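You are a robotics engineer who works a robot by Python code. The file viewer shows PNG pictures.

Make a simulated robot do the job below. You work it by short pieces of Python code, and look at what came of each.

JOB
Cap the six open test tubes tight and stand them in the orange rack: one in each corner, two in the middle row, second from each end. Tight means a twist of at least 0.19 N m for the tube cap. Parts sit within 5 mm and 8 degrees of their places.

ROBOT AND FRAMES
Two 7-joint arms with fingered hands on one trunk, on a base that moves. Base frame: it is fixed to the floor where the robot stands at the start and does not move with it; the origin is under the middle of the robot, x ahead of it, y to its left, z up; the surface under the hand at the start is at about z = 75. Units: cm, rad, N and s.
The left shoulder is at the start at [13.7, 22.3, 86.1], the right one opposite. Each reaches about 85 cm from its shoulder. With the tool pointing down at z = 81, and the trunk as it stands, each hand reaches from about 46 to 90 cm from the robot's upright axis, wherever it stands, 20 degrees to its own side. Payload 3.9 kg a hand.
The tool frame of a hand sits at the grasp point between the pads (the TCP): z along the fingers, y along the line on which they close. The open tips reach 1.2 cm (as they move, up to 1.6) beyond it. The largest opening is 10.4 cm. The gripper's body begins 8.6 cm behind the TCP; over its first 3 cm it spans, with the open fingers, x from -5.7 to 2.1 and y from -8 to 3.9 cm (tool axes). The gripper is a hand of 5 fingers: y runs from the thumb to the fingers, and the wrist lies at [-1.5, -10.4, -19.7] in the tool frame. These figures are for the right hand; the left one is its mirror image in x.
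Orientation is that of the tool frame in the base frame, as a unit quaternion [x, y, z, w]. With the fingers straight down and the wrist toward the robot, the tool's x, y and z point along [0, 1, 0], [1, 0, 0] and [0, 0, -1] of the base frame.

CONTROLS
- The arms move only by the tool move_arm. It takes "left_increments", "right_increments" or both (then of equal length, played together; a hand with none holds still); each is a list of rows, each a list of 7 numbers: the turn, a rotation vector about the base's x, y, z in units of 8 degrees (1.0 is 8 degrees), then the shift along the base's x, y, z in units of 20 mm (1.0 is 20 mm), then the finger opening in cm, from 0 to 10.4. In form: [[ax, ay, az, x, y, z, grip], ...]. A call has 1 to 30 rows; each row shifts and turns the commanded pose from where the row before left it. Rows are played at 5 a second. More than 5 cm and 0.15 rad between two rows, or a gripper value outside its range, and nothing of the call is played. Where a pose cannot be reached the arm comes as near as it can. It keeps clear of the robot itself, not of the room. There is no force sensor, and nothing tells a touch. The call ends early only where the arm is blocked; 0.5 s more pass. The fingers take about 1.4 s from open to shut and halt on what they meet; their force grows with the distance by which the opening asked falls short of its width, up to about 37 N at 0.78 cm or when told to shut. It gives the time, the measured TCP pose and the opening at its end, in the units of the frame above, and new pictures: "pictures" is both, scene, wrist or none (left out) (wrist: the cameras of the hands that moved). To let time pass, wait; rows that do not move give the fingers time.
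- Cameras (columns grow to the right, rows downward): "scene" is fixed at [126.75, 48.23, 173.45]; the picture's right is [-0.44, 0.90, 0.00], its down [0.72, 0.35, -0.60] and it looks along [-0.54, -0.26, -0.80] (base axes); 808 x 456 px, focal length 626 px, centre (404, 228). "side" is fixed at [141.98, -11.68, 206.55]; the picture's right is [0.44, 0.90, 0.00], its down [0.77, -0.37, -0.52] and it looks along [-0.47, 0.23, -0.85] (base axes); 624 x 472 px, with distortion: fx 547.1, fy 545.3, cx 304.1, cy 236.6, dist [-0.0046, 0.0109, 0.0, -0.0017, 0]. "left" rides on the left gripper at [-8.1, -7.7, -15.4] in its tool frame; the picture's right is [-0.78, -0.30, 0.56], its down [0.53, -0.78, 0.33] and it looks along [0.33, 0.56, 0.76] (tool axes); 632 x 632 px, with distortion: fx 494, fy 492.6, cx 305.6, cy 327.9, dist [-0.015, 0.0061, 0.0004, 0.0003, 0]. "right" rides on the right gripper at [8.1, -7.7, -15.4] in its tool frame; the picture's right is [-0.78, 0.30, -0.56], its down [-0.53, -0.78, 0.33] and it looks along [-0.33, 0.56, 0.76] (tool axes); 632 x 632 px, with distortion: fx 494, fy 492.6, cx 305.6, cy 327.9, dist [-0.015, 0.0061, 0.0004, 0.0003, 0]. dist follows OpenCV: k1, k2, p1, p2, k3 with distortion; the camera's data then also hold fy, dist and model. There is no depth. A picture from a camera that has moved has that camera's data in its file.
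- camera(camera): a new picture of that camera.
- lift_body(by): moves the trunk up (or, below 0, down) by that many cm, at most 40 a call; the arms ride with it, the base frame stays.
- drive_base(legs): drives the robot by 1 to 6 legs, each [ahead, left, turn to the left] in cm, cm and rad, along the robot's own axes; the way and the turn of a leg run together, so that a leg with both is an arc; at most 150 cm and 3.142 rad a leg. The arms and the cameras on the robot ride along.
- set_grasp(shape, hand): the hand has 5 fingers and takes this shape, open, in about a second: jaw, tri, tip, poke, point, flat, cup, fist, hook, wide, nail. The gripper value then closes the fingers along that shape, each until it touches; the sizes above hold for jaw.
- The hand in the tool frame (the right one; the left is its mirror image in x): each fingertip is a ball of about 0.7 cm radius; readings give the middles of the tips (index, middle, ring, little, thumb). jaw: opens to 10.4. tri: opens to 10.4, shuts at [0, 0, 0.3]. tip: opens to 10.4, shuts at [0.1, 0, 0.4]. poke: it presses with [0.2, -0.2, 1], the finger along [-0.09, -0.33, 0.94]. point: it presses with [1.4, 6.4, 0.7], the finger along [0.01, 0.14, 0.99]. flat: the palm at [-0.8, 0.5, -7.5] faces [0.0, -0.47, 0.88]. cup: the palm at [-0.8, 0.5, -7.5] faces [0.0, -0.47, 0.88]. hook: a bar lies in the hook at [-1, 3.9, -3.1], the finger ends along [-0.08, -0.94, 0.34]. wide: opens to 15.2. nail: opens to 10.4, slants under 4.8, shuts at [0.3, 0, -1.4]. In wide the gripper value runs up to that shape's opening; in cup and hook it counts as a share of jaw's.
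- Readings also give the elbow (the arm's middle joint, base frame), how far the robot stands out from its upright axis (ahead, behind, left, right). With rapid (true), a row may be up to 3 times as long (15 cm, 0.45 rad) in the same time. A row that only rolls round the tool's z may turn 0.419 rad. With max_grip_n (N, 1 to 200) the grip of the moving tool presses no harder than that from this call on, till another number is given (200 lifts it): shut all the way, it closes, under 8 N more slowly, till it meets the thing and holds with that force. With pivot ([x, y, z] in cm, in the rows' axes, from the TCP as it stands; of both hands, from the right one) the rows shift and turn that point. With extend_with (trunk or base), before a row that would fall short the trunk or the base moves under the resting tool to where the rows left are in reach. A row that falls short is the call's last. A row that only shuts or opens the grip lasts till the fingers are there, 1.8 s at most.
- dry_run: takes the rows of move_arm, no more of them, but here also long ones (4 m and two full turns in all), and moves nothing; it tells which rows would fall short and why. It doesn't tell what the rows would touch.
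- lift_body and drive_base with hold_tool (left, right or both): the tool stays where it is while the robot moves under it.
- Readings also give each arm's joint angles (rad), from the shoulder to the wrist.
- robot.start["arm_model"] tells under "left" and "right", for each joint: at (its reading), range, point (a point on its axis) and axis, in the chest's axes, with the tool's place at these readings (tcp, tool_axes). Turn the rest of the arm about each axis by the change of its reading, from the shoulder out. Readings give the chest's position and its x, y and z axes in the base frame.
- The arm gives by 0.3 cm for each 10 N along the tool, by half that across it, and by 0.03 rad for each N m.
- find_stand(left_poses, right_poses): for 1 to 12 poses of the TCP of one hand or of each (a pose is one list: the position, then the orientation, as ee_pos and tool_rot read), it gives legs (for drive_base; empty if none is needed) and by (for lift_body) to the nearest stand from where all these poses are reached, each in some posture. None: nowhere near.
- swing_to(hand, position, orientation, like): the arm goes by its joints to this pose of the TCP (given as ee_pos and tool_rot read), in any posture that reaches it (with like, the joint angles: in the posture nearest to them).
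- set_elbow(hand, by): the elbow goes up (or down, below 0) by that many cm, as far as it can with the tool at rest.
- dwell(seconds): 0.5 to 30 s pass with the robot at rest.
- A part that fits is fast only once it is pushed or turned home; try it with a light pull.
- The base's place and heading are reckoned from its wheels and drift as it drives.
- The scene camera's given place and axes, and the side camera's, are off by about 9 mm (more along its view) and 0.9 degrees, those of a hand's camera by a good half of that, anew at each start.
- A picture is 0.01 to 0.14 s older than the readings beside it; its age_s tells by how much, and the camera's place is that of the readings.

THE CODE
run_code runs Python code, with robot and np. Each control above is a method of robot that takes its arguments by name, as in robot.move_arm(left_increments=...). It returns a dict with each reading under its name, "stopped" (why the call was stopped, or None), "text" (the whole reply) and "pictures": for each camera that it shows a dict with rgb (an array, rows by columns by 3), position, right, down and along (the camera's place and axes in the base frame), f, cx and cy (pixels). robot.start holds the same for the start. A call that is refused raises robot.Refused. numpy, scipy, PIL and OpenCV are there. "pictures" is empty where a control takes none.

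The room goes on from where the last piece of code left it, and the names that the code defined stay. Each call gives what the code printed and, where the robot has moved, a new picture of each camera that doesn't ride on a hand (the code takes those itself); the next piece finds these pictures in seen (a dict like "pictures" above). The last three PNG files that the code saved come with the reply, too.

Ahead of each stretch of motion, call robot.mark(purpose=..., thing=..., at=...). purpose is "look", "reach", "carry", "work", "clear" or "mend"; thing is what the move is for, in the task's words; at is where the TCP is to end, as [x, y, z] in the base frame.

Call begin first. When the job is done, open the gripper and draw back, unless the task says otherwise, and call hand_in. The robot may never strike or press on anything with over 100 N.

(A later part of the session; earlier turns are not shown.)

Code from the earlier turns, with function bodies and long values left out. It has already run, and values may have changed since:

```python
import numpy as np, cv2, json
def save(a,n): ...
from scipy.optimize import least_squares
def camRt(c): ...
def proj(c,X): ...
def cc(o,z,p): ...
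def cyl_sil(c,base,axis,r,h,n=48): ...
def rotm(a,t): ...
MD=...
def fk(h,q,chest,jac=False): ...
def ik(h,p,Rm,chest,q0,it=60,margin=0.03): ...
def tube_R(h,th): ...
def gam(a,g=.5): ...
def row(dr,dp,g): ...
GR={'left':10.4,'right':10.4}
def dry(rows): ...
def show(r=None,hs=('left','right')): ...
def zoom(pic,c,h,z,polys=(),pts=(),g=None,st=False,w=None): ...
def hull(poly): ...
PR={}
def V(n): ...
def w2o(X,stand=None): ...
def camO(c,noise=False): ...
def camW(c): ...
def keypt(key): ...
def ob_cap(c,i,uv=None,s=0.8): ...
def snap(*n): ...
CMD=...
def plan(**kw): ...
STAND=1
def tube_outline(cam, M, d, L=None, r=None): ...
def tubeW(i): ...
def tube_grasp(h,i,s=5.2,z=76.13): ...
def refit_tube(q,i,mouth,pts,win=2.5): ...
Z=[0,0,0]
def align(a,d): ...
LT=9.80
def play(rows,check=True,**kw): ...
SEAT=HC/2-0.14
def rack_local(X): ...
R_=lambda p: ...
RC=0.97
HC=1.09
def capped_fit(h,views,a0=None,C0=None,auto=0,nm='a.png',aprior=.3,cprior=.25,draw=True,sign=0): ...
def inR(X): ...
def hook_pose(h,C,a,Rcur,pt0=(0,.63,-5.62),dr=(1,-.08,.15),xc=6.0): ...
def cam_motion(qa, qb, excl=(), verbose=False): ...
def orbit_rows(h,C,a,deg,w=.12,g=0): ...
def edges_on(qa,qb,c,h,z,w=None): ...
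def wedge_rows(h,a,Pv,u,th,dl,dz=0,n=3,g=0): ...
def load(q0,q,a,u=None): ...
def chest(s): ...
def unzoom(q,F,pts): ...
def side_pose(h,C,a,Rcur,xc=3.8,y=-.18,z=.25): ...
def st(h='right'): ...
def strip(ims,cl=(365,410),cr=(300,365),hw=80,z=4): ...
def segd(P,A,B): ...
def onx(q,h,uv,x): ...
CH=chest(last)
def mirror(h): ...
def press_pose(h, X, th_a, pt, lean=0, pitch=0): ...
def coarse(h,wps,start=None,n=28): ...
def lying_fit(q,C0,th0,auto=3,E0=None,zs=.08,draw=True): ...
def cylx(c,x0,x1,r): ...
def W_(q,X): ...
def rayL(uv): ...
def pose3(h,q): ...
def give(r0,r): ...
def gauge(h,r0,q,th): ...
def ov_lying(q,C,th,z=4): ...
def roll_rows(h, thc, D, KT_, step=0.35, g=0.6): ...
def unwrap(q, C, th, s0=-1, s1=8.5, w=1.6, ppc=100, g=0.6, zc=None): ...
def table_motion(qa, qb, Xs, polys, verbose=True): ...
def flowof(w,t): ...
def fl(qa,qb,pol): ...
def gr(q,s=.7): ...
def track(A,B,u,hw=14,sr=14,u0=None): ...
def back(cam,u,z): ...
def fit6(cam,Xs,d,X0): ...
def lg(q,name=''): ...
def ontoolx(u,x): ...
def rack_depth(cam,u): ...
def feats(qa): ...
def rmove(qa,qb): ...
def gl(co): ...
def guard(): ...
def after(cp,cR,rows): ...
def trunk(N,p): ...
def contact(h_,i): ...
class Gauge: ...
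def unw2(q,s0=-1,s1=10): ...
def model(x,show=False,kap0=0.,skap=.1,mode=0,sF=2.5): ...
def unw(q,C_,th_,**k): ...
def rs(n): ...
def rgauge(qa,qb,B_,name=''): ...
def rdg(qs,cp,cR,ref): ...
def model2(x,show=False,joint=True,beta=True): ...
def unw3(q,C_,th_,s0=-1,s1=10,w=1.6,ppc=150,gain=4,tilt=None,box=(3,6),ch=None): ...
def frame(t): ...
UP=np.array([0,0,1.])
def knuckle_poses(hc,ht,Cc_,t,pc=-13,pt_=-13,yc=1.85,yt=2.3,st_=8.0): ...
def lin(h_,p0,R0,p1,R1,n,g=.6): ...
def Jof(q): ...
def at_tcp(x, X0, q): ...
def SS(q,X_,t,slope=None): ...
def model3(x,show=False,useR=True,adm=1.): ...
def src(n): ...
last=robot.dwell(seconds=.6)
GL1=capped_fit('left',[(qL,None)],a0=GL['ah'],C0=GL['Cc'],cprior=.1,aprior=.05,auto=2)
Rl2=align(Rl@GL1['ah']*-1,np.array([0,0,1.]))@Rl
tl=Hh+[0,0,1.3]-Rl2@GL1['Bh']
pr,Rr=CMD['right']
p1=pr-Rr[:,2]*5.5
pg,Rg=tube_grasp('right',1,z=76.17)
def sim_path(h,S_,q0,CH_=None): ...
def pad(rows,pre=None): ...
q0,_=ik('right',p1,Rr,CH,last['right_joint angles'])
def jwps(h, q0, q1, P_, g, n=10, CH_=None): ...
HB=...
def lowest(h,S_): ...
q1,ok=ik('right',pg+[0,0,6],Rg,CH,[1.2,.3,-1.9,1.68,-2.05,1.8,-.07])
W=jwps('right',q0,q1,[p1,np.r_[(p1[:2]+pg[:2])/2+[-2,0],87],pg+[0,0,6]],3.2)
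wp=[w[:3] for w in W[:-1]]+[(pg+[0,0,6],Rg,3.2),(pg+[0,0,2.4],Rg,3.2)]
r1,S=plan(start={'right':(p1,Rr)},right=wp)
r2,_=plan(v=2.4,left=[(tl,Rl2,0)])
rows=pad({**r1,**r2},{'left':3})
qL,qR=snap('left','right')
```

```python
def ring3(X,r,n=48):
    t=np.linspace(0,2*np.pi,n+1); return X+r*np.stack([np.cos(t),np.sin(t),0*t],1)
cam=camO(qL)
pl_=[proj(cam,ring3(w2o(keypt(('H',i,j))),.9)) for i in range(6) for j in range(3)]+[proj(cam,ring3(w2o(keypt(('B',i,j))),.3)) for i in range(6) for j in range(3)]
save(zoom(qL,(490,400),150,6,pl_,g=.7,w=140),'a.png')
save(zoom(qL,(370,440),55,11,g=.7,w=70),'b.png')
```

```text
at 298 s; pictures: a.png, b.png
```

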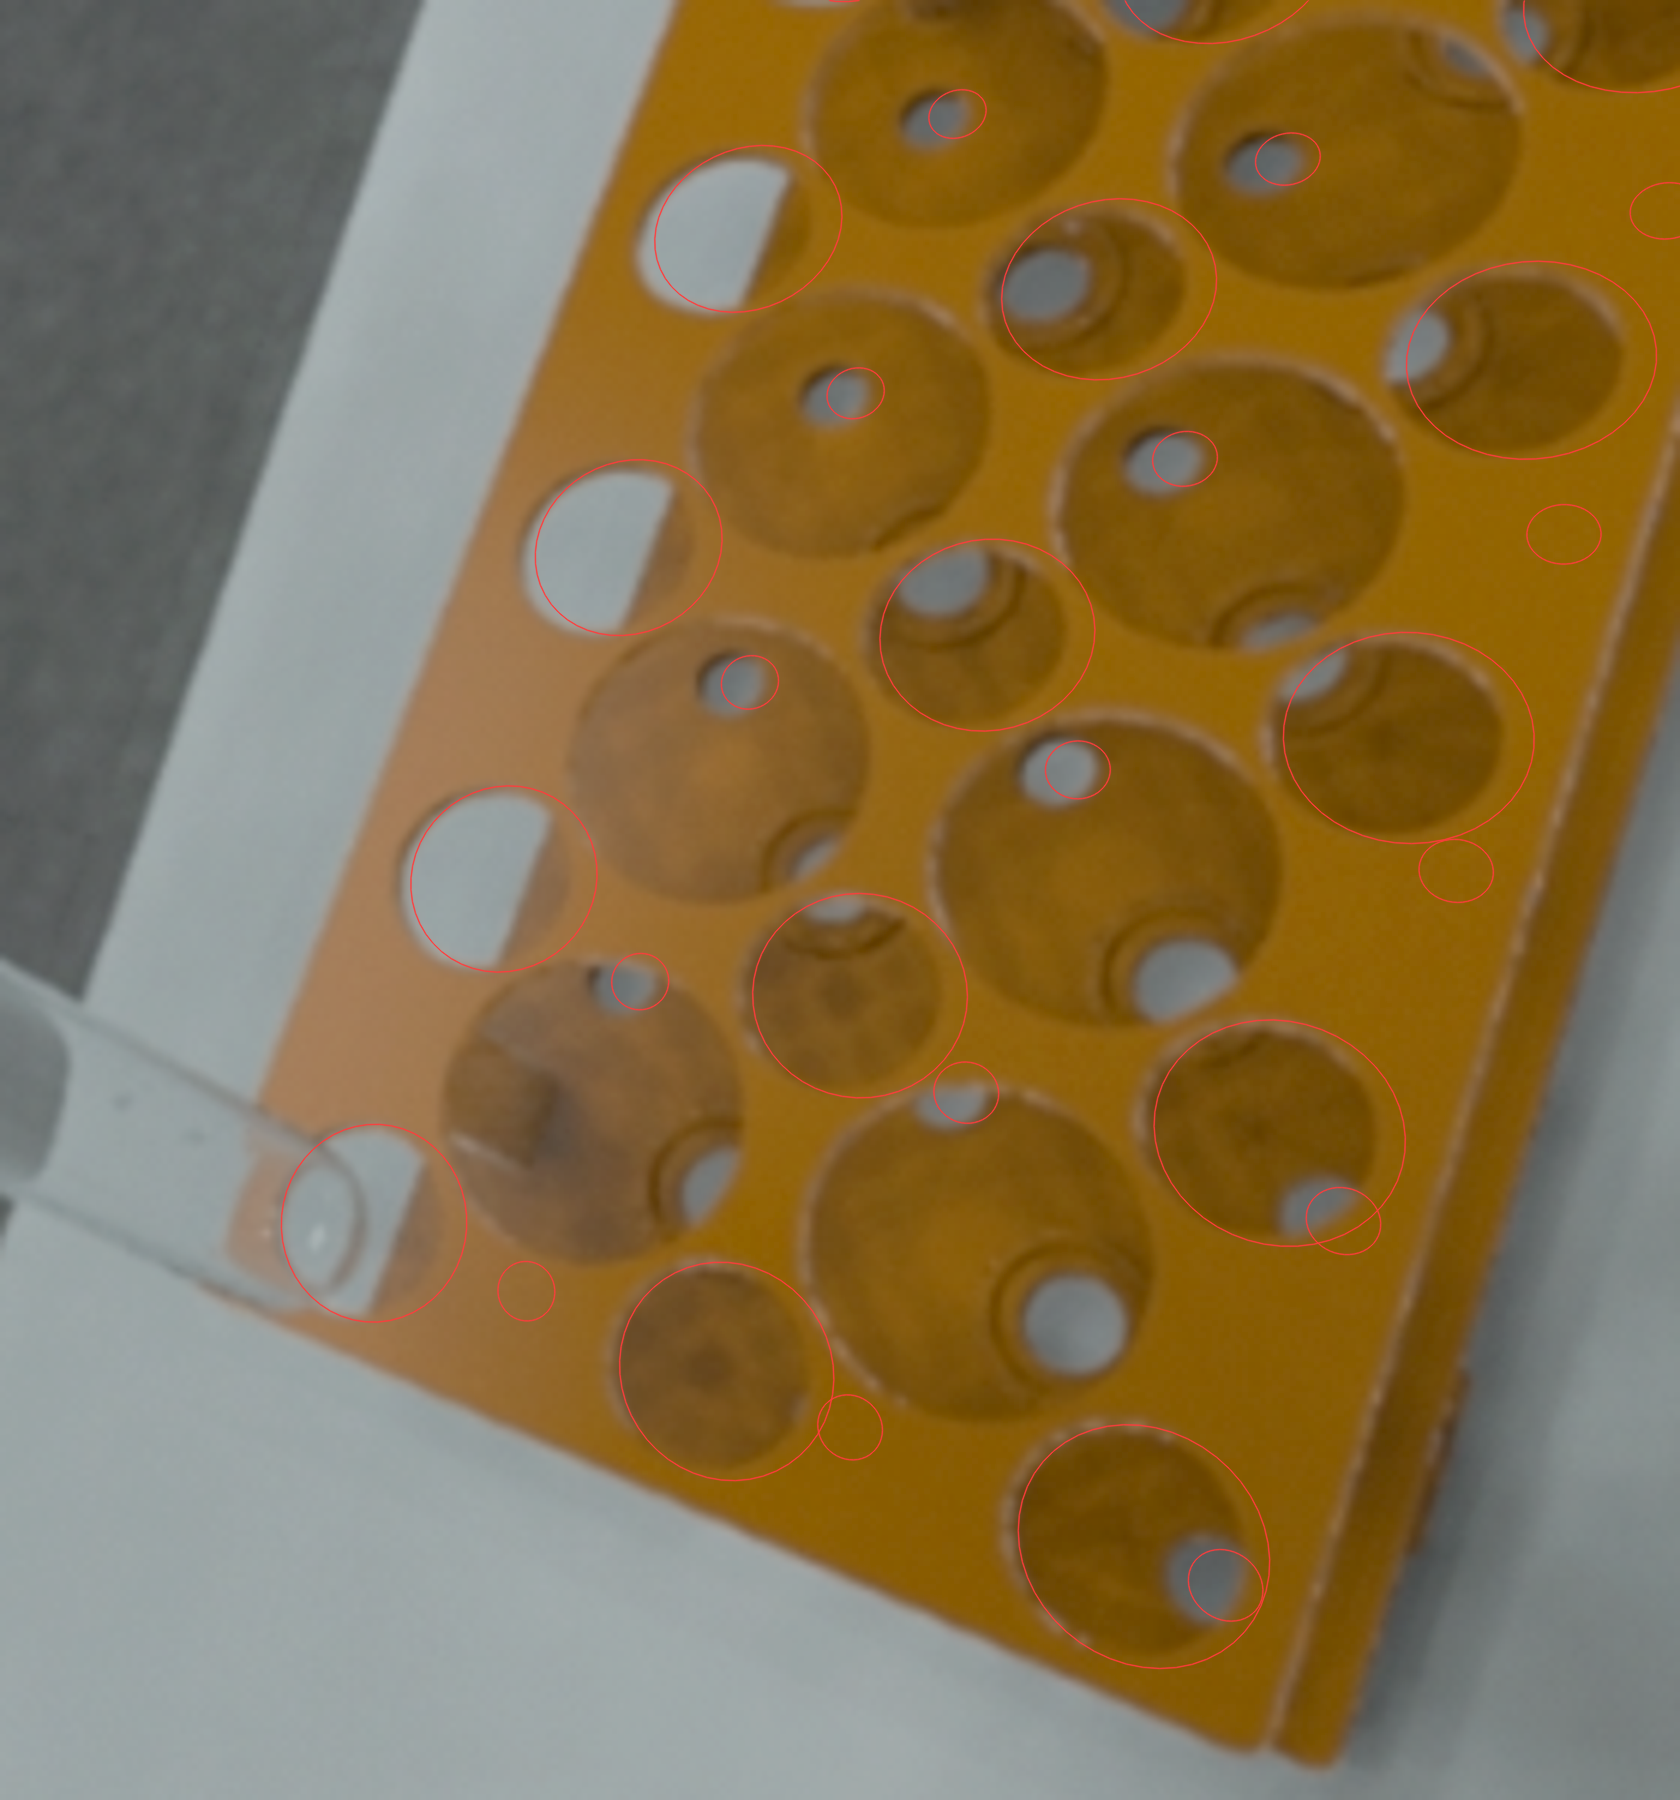

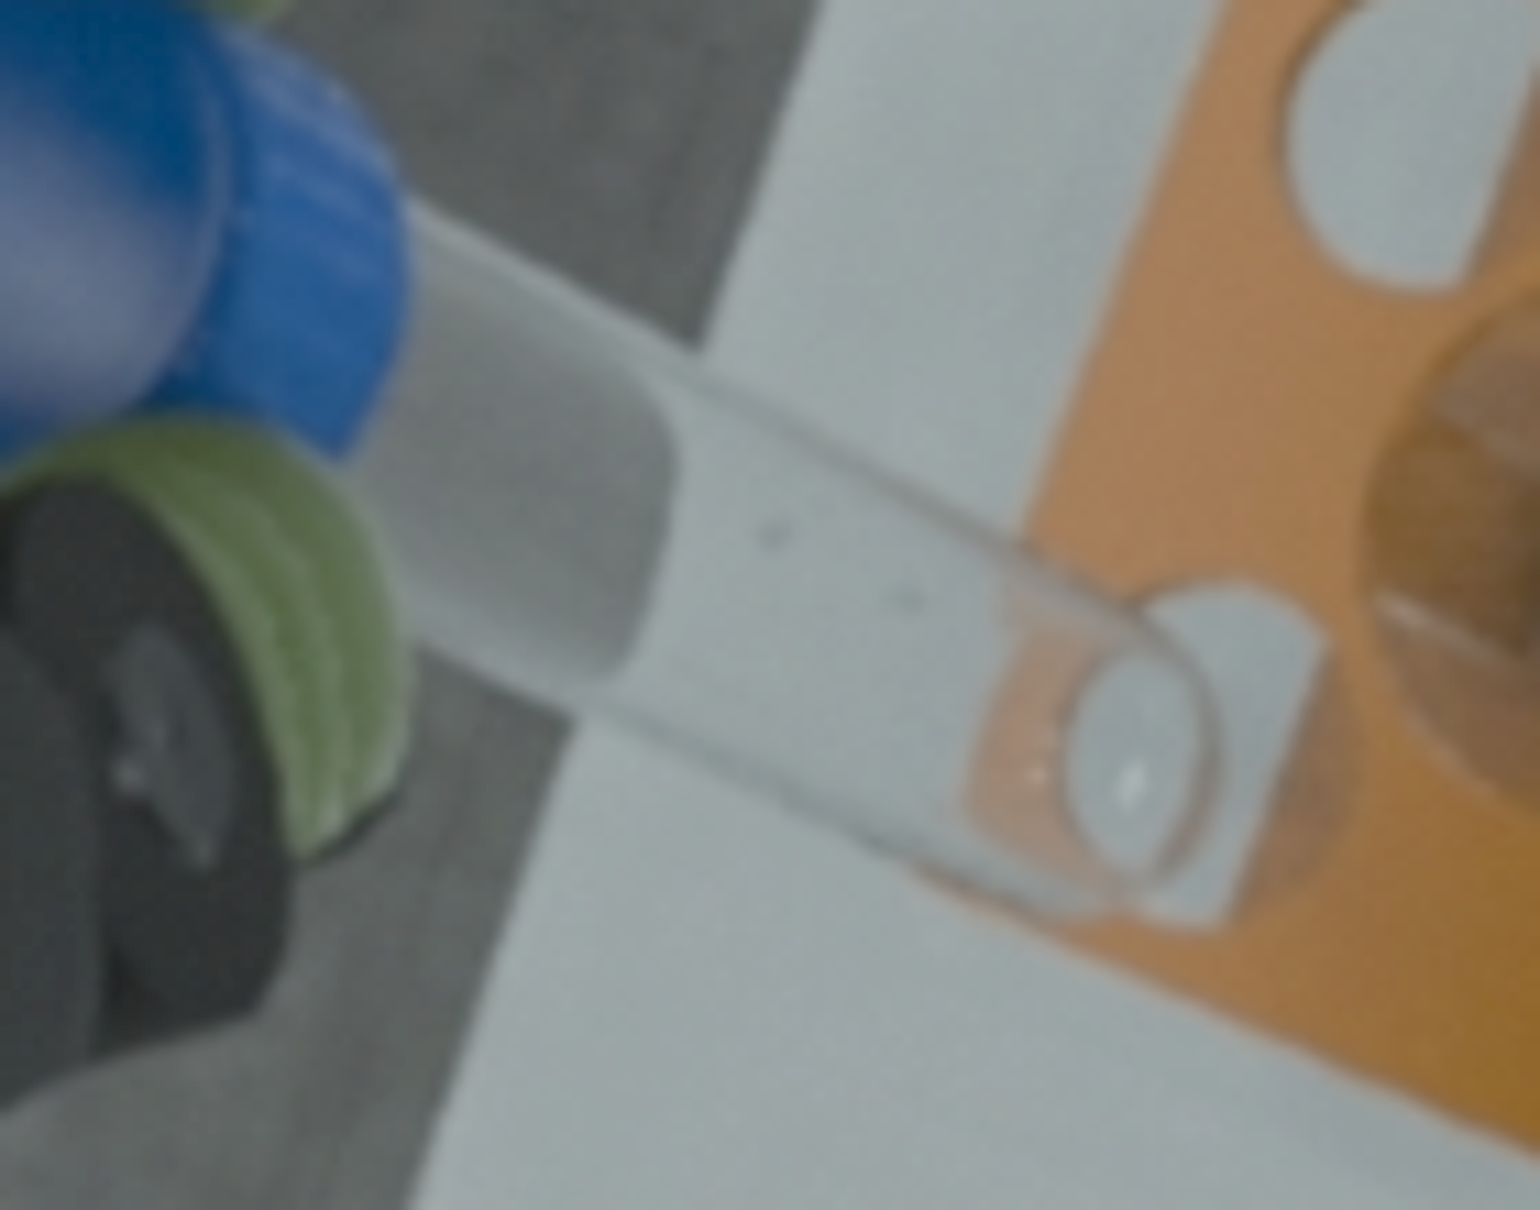

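```python
def rack_fit(q,pts,prior=.3):
    cam=camO(q); K=list(pts); X0=np.array([w2o(keypt(k)) for k in K]); U=np.array([pts[k] for k in K]); c0=w2o(keypt(('H',2,1)))
    T=lambda x,X:(X-c0)@rotm([0,0,1],x[3]).T+c0+x[:3]
    s=least_squares(lambda x:np.r_[(proj(cam,T(x,X0))-U).ravel()/.6,x[:2]/prior,x[2]/.12,x[3]/.01],np.zeros(4),loss='soft_l1')
    print('rack shift',s.x,'rms px %.2f'%(s.fun[:-4].std()*.6)); return lambda key:T(s.x,w2o(keypt(key)))
o_=(350,250)
pts={('H',i,j):cc(o_,6,p) for (i,j),p in {(2,2):(721,235),(3,2):(606,551),(4,2):(482,879),(5,2):(354,1224),(2,1):(1084,292),(3,1):(962,636),(4,1):(840,995),(5,1):(707,1366),(2,0):(1505,361),(3,0):(1382,736),(4,0):(1257,1130),(5,0):(1123,1540)}.items()}
RF=rack_fit(qL,pts); Hh=RF(('H',5,2)); print(Hh)
E=[cc((300,385),11,p) for p in[(415,197),(700,352),(1020,535),(1140,605),(1225,760),(1195,860),(1195,665),(420,645),(580,715),(920,868),(1060,922)]]
GL2=capped_fit('left',[(qL,E)],a0=GL1['ah'],C0=GL1['Cc'],cprior=.1,aprior=.05,auto=0,draw=False)
print('bottom - hole',GL2['B']-Hh,'cap - hole',GL2['C']-Hh)
cam=camO(qL); sc_=seen['scene']; sc_['name']='scene'; sc_['id']=-1; cs=camO(sc_)
def o2w(X):
    s=V(f'st{STAND}'); P0=np.array([60,20,0.]); return rotm([0,0,1],s[2])@(np.array(X)-P0)+P0+[s[0],s[1],0]
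im1=zoom(qL,(370,440),55,7,[tube_outline(cam,GL2['C']+GL2['a']*SEAT,GL2['a'],L=LT)[0]]+[proj(cam,ring3(RF(('H',i,j)),.87)) for i in(4,5) for j in(1,2)],E,g=.7,w=70)
im2=zoom(sc_,(450,355),35,11,[tube_outline(cs,o2w(GL2['C']+GL2['a']*SEAT),GL2['a'],L=LT)[0]]+[proj(cs,ring3(o2w(RF(('H',i,j))),.87)) for i in(4,5) for j in(1,2)],g=.7)
save(np.hstack([im1,im2]),'a.png')
```

```text
rack shift [ 0.18  0.1  -0.    0.01] rms px 0.34
[85.07 35.69 79.72]
cap in hand [-0.09  0.17  0.51] axis in hand [ 0.04 -0.05  1.  ] sd [0.04 0.04 0.08 0.   0.  ] 
  C [84.88 35.62 90.46] a [ 0.01 -0.03  1.  ] (1.8 deg off vertical) bottom [84.74 35.88 81.06] off [0.09] cost 3.1/54
bottom - hole [-0.33  0.19  1.34] cap - hole [-0.19 -0.06 10.74]
at 298 s; pictures: a.png
```

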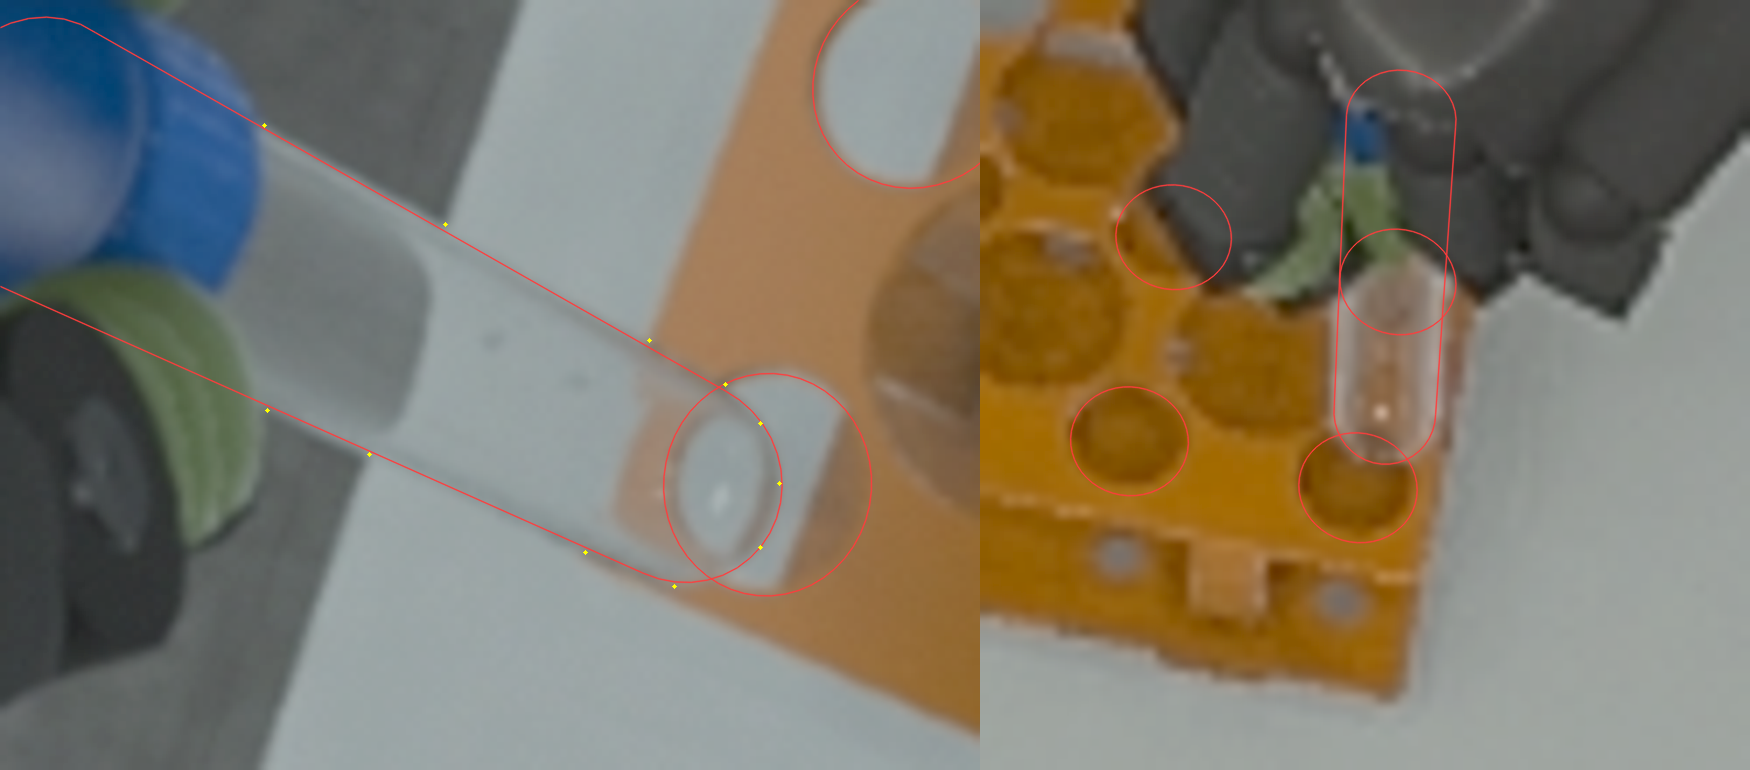

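```python
def insert_pose(h,G_,q,Hh,zb):
    # commanded pose that stands the tube upright with its bottom at (Hh.xy, zb)
    p,Rm=CMD[h]; R2=align(G_['a'],np.array([0,0,1.]))@Rm
    return p+(np.r_[Hh[:2],zb]-G_['B'])+(Rm-R2)@G_['Bh'],R2
t1,R1=insert_pose('left',GL2,qL,Hh,Hh[2]+.55); t2=t1-[0,0,2.3]
pl,Rl=CMD['left']
rows={'left':lin('left',pl,Rl,t1,R1,2,0)+[row(Z,(t2-t1)/5,0)]*5}
play(rows,free=False); st('left')
qL2=snap('left'); qs=snap('scene')
cam=camO(qL2); cs=camO(qs)
Cn=qL2['tool'][0]+qL2['tool'][1]@GL2['Cc']; an=-qL2['tool'][1]@GL2['ah']
im1=zoom(qL2,(370,440),55,7,[tube_outline(cam,Cn+an*SEAT,an,L=LT)[0]]+[proj(cam,ring3(RF(('H',i,j)),.87)) for i in(4,5) for j in(1,2)],g=.7,w=70)
im2=zoom(qs,(450,355),35,11,[proj(cs,ring3(o2w(RF(('H',i,j))),.87)) for i in(4,5) for j in(1,2)],g=.7)
save(np.hstack([im1,im2]),'a.png')
save(zoom(qR,(260,410),90,5,tube_outline(camW(qR),*tubeW(1)),w=140,g=.7),'b.png')
```

```text
left err [ 0.01  0.02 -0.01] [ 0.01  0.   -0.  ]
   left w 1.28 I [-0.92, 1.17, 0.29] M [0.92, 1.12, 0.35] T [0.09, -1.37, 0.21]
at 300 s; pictures: scene, side, a.png, b.png
```

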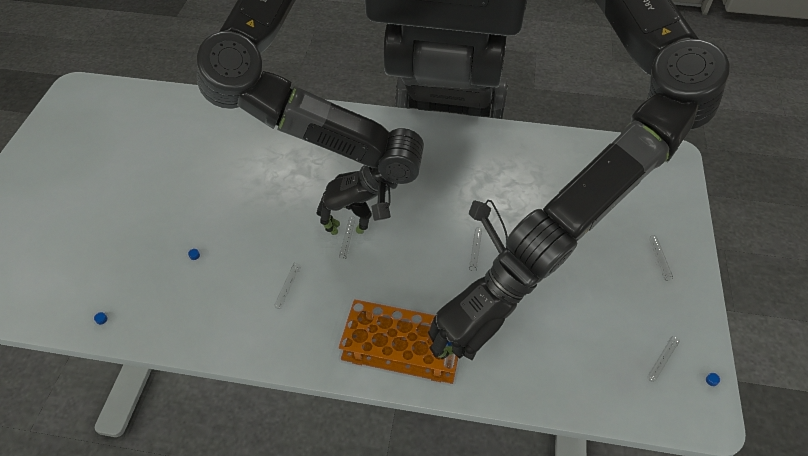

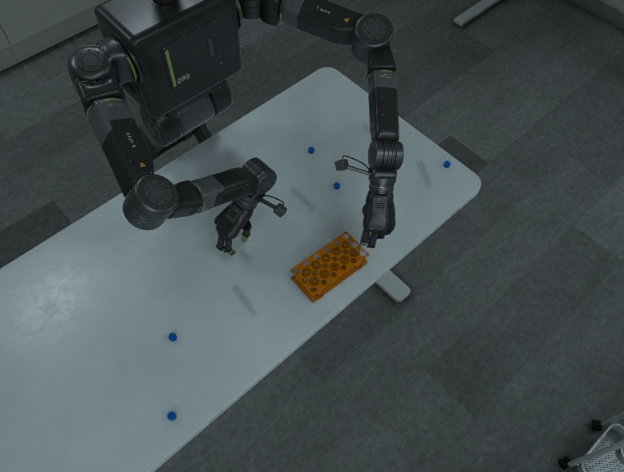

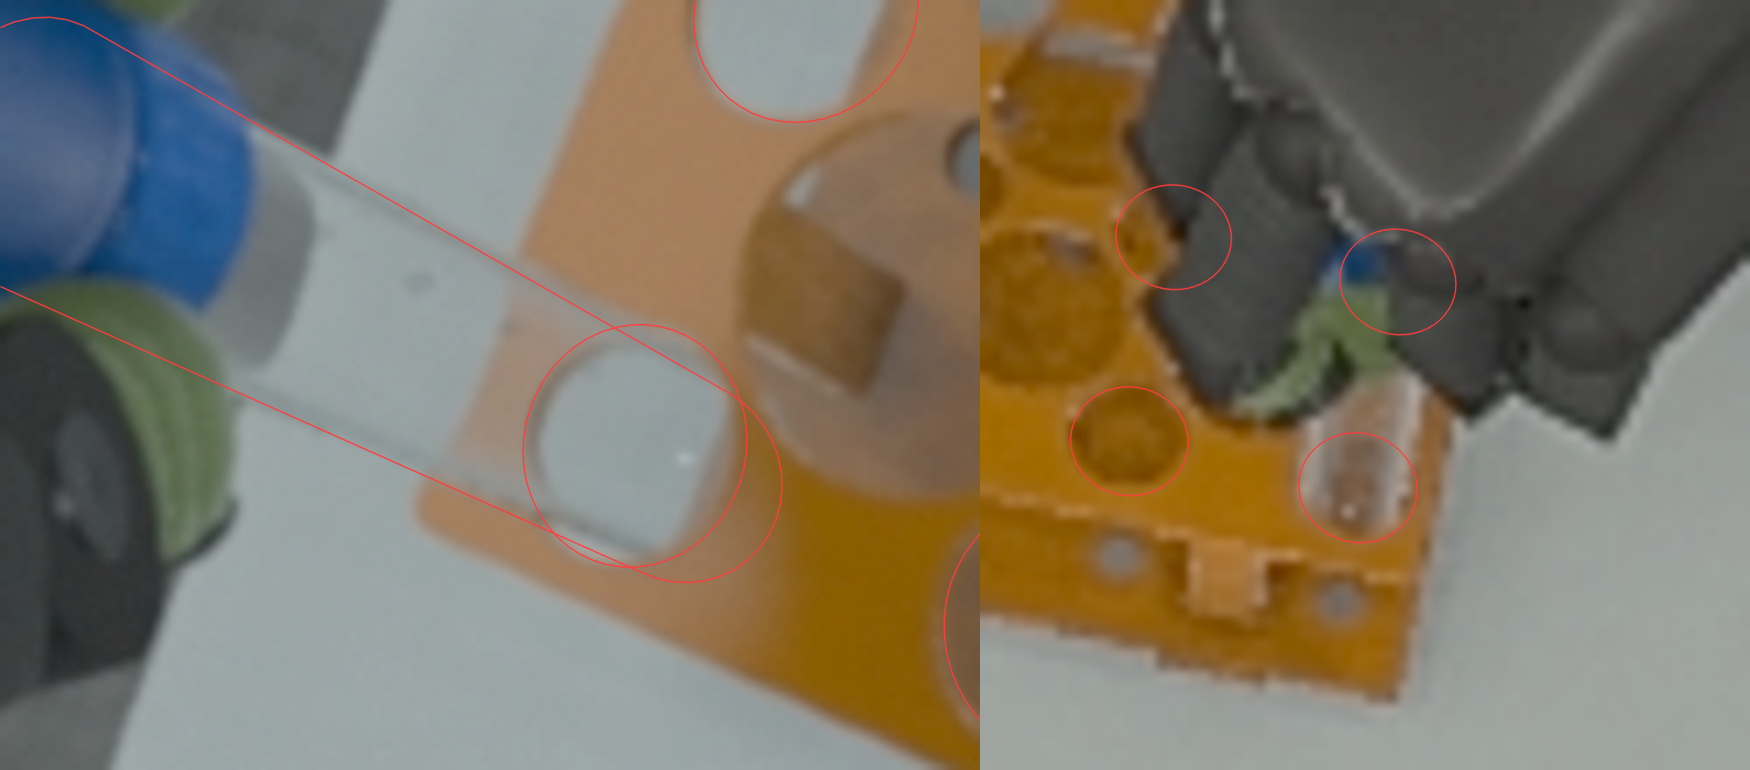

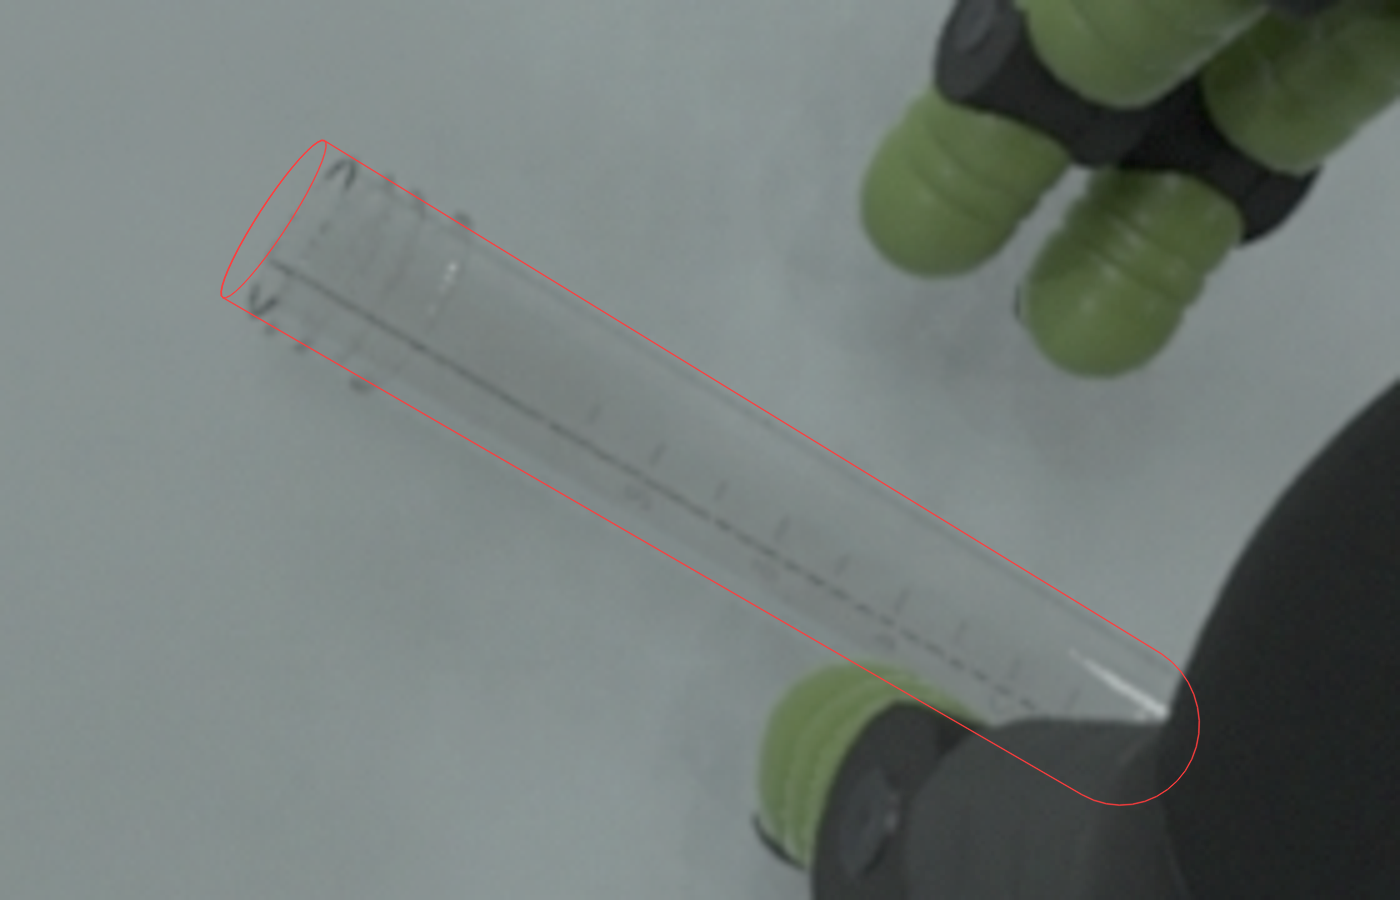

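```python
o_=(120,320)
ob_cap(qR,2)
E=refit_tube(qR,1,cc(o_,5,(296,231)),[cc(o_,5,p) for p in[(600,318),(1000,560)]],win=2)
save(zoom(qR,(260,410),90,4,tube_outline(camW(qR),*tubeW(1)),E,w=140,g=.7),'b.png')
def tube_seen(h,q,i,s=5.2,z=76.17):
    # grasp pose in the command frame, from the tube as this very picture shows it
    cw=camW(q); co=camO(q); M,d=tubeW(i); Rw,tw=camRt(cw); Ro,to=camRt(co)
    T=lambda X:Ro.T@(Rw@(X-tw))+to
    X=T(M-d*s); dd=T(M)-X; p=CMD[h][0]+(X-q['tool'][0])*[1,1,0]
    return np.r_[p[:2],z],tube_R(h,np.arctan2(dd[1],dd[0])),X
pg,Rg,X=tube_seen('right',qR,1); print(pg,X,tube_grasp('right',1)[0],qR['tool'][0],CMD['right'][0],V(f"pic{qR['id']}") if f"pic{qR['id']}" in PR else None)
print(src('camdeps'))
```

```text
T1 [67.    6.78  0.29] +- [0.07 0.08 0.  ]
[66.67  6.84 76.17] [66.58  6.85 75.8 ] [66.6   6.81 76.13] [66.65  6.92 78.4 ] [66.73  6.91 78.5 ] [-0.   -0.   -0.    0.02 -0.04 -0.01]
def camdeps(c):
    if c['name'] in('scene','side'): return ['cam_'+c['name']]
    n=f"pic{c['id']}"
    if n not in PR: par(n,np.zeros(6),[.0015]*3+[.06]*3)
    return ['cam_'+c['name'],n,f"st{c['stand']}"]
at 300 s; pictures: b.png
```

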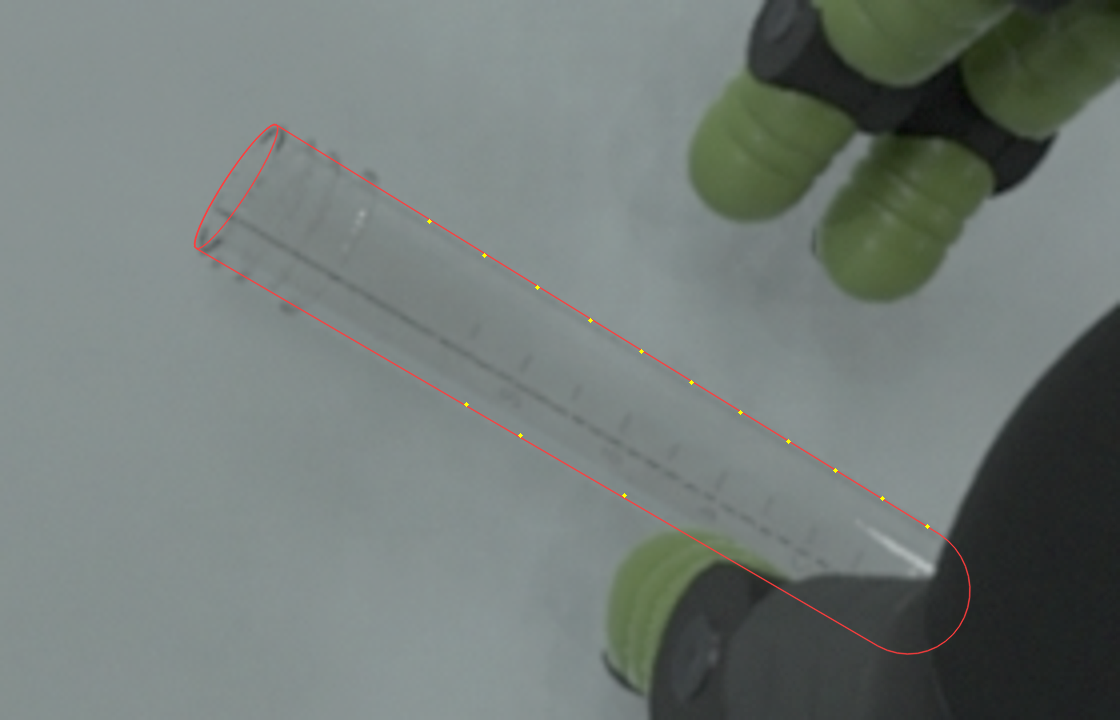

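```python
pg=np.r_[(pg[:2]+tube_grasp('right',1)[0][:2])/2,76.22]
r1,_=plan(v=.9,right=[(pg,Rg,3.2)])
rows=pad({'left':[row(Z,[0,0,-d_],0) for d_ in(.6,.7,.6,.35,.22)],**r1})
play(rows,free=False); st('left'); st('right')
qL3,qR3,qs=snap('left','right','scene')
cam=camO(qL3); cs=camO(qs)
Cn=qL3['tool'][0]+qL3['tool'][1]@GL2['Cc']; an=-qL3['tool'][1]@GL2['ah']; print(Cn,an)
im1=zoom(qL3,(370,440),55,7,[tube_outline(cam,Cn+an*SEAT,an,L=LT)[0]]+[proj(cam,ring3(RF(('H',i,j)),.87)) for i in(4,5) for j in(1,2)],g=.7,w=70)
im2=zoom(qs,(450,355),35,11,[proj(cs,ring3(o2w(RF(('H',i,j))),.87)) for i in(4,5) for j in(1,2)],g=.7)
save(np.hstack([im1,im2]),'a.png')
save(zoom(qR3,(275,410),90,4,tube_outline(camW(qR3),*tubeW(1)),w=130,g=.7),'b.png')
```

```text
left err [-0.06  0.03 -0.03] [ 0.01  0.   -0.  ]
   right err [ 0.05 -0.1  -0.03] [-0.  0.  0.]
   left w 1.29 I [-0.92, 1.17, 0.29] M [0.92, 1.12, 0.35] T [0.04, -1.41, 0.21]
   right w 3.27 I [0.89, 2.35, 0.4] M [-0.89, 2.29, 0.45] T [0.01, -2.42, 0.26]
[85.04 35.7  84.9 ] [-0.   -0.01  1.  ]
at 302 s; pictures: scene, side, a.png, b.png
```

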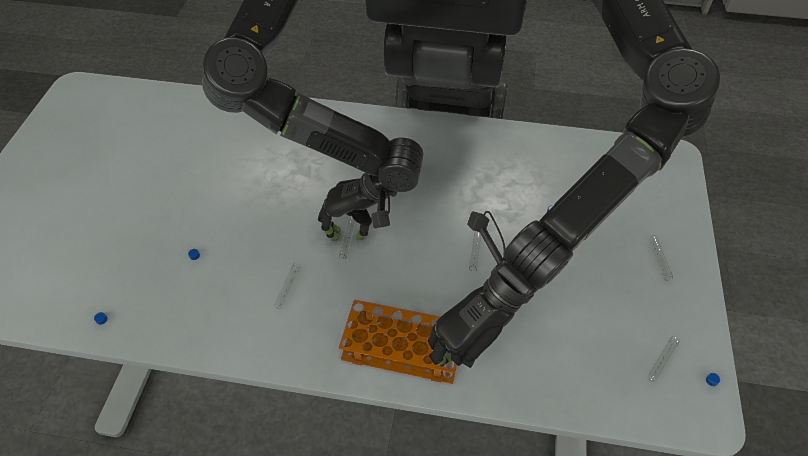

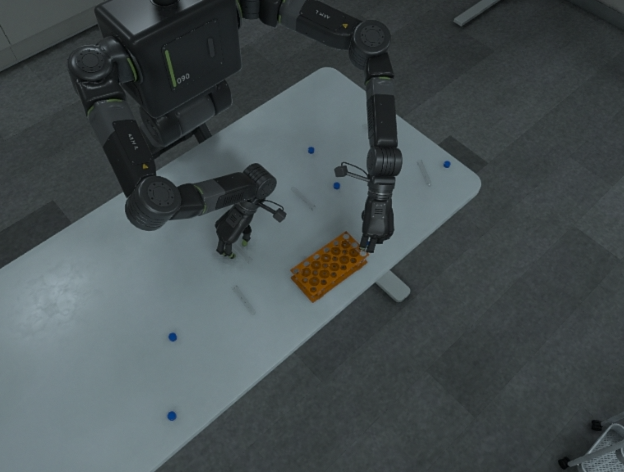

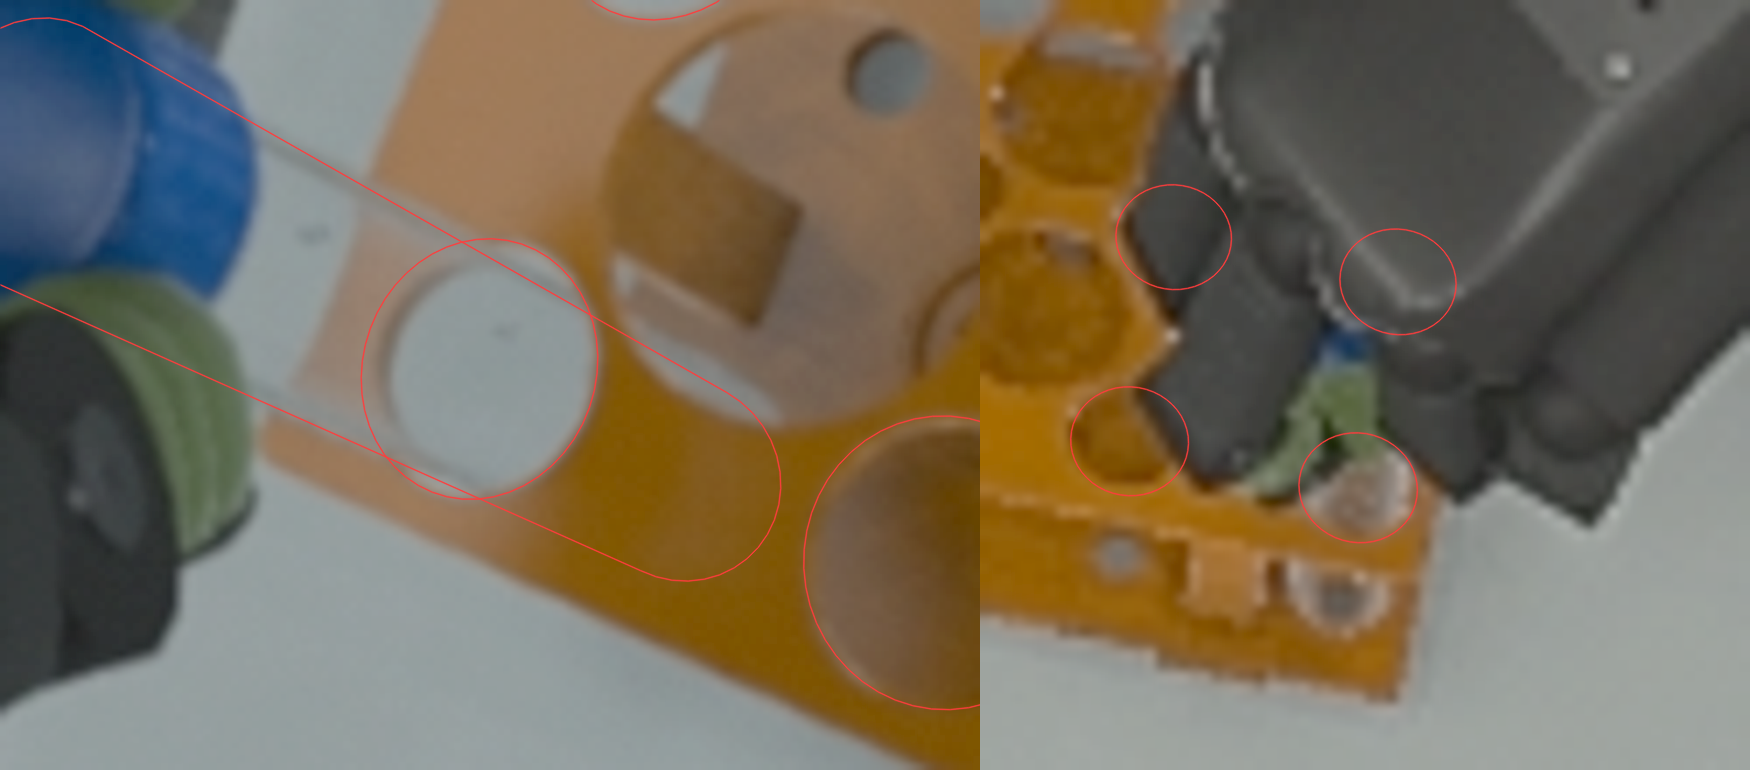

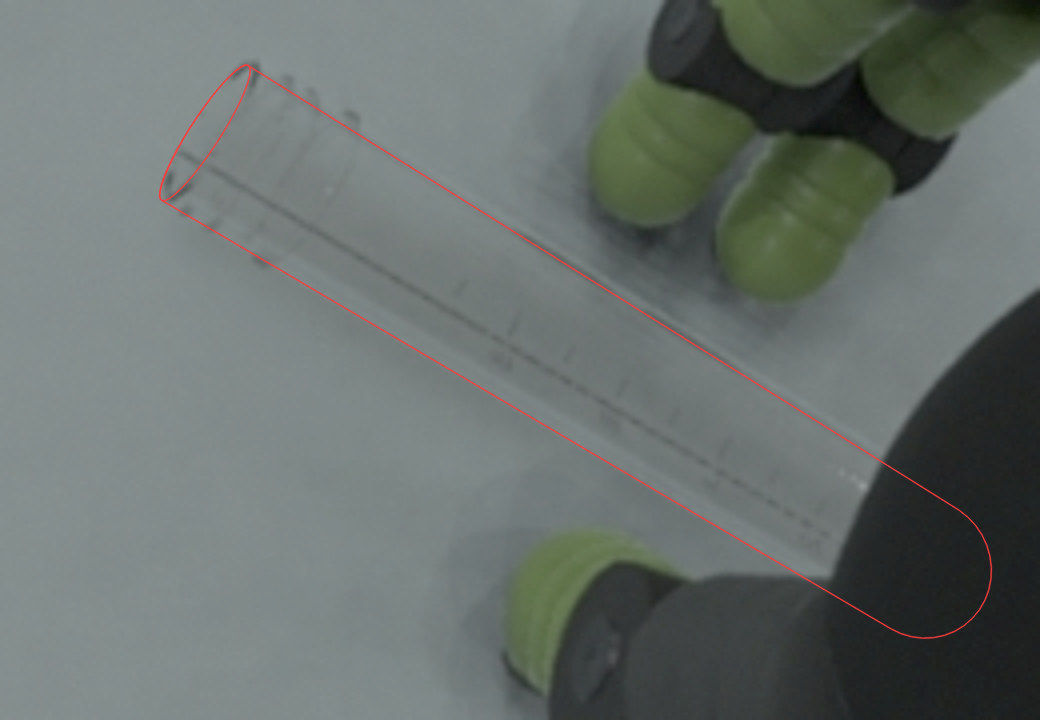

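```python
robot.mark(purpose='clear',thing='let go of the first tube in the rack; pinch the second tube',at=[float(v) for v in CMD['left'][0]+[0,0,4]])
play({'left':[row(Z,Z,3.2)],'right':[row(Z,Z,0)]},free=False,max_grip_n=9); last=robot.dwell(seconds=.5); st('left'); st('right')
qa=snap('right')
play({'left':[row(Z,[0,0,z],3.2) for z in(.6,1.1,1.3,1.3)],'right':[row(Z,[0,0,z],0) for z in(.3,.6,.8,.8)]}); st('right')
qb,qL,qs=snap('right','left','scene')
save(np.hstack([zoom(q,(275,410),90,4,w=120,g=.7) for q in(qa,qb)]),'a.png')
cam=camO(qL); cs=camO(qs); Cn=np.r_[Hh[:2],84.84]
im1=zoom(qL,(390,450),70,6,[tube_outline(cam,Cn+UP*SEAT,UP,L=LT)[0],hull(cyl_sil(cam,Cn-UP*HC/2,UP,RC,HC))],g=.7,w=80)
im2=zoom(qs,(450,355),35,12,[tube_outline(cs,o2w(Cn+UP*SEAT),UP,L=LT)[0]],g=.7)
save(np.hstack([im1,im2]),'b.png')
```

```text
left err [-0.07  0.07 -0.04] [ 0.01  0.   -0.  ]
   right err [ 0.05 -0.09 -0.01] [-0.  0. -0.]
   left w 3.26 I [-0.84, 2.29, 0.35] M [0.84, 2.24, 0.39] T [0.01, -2.35, 0.27]
   right w 1.16 I [0.92, 1.1, 0.41] M [-0.96, 1.24, 0.43] T [-0.03, -1.28, 0.25]
   left err [ 0.03  0.   -0.01] [ 0. -0. -0.]
   right err [ 0.02 -0.16 -0.02] [-0.  0.  0.]
   right w 1.15 I [0.92, 1.1, 0.41] M [-0.96, 1.24, 0.43] T [-0.03, -1.28, 0.25]
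at 305 s; pictures: scene, side, a.png, b.png
```

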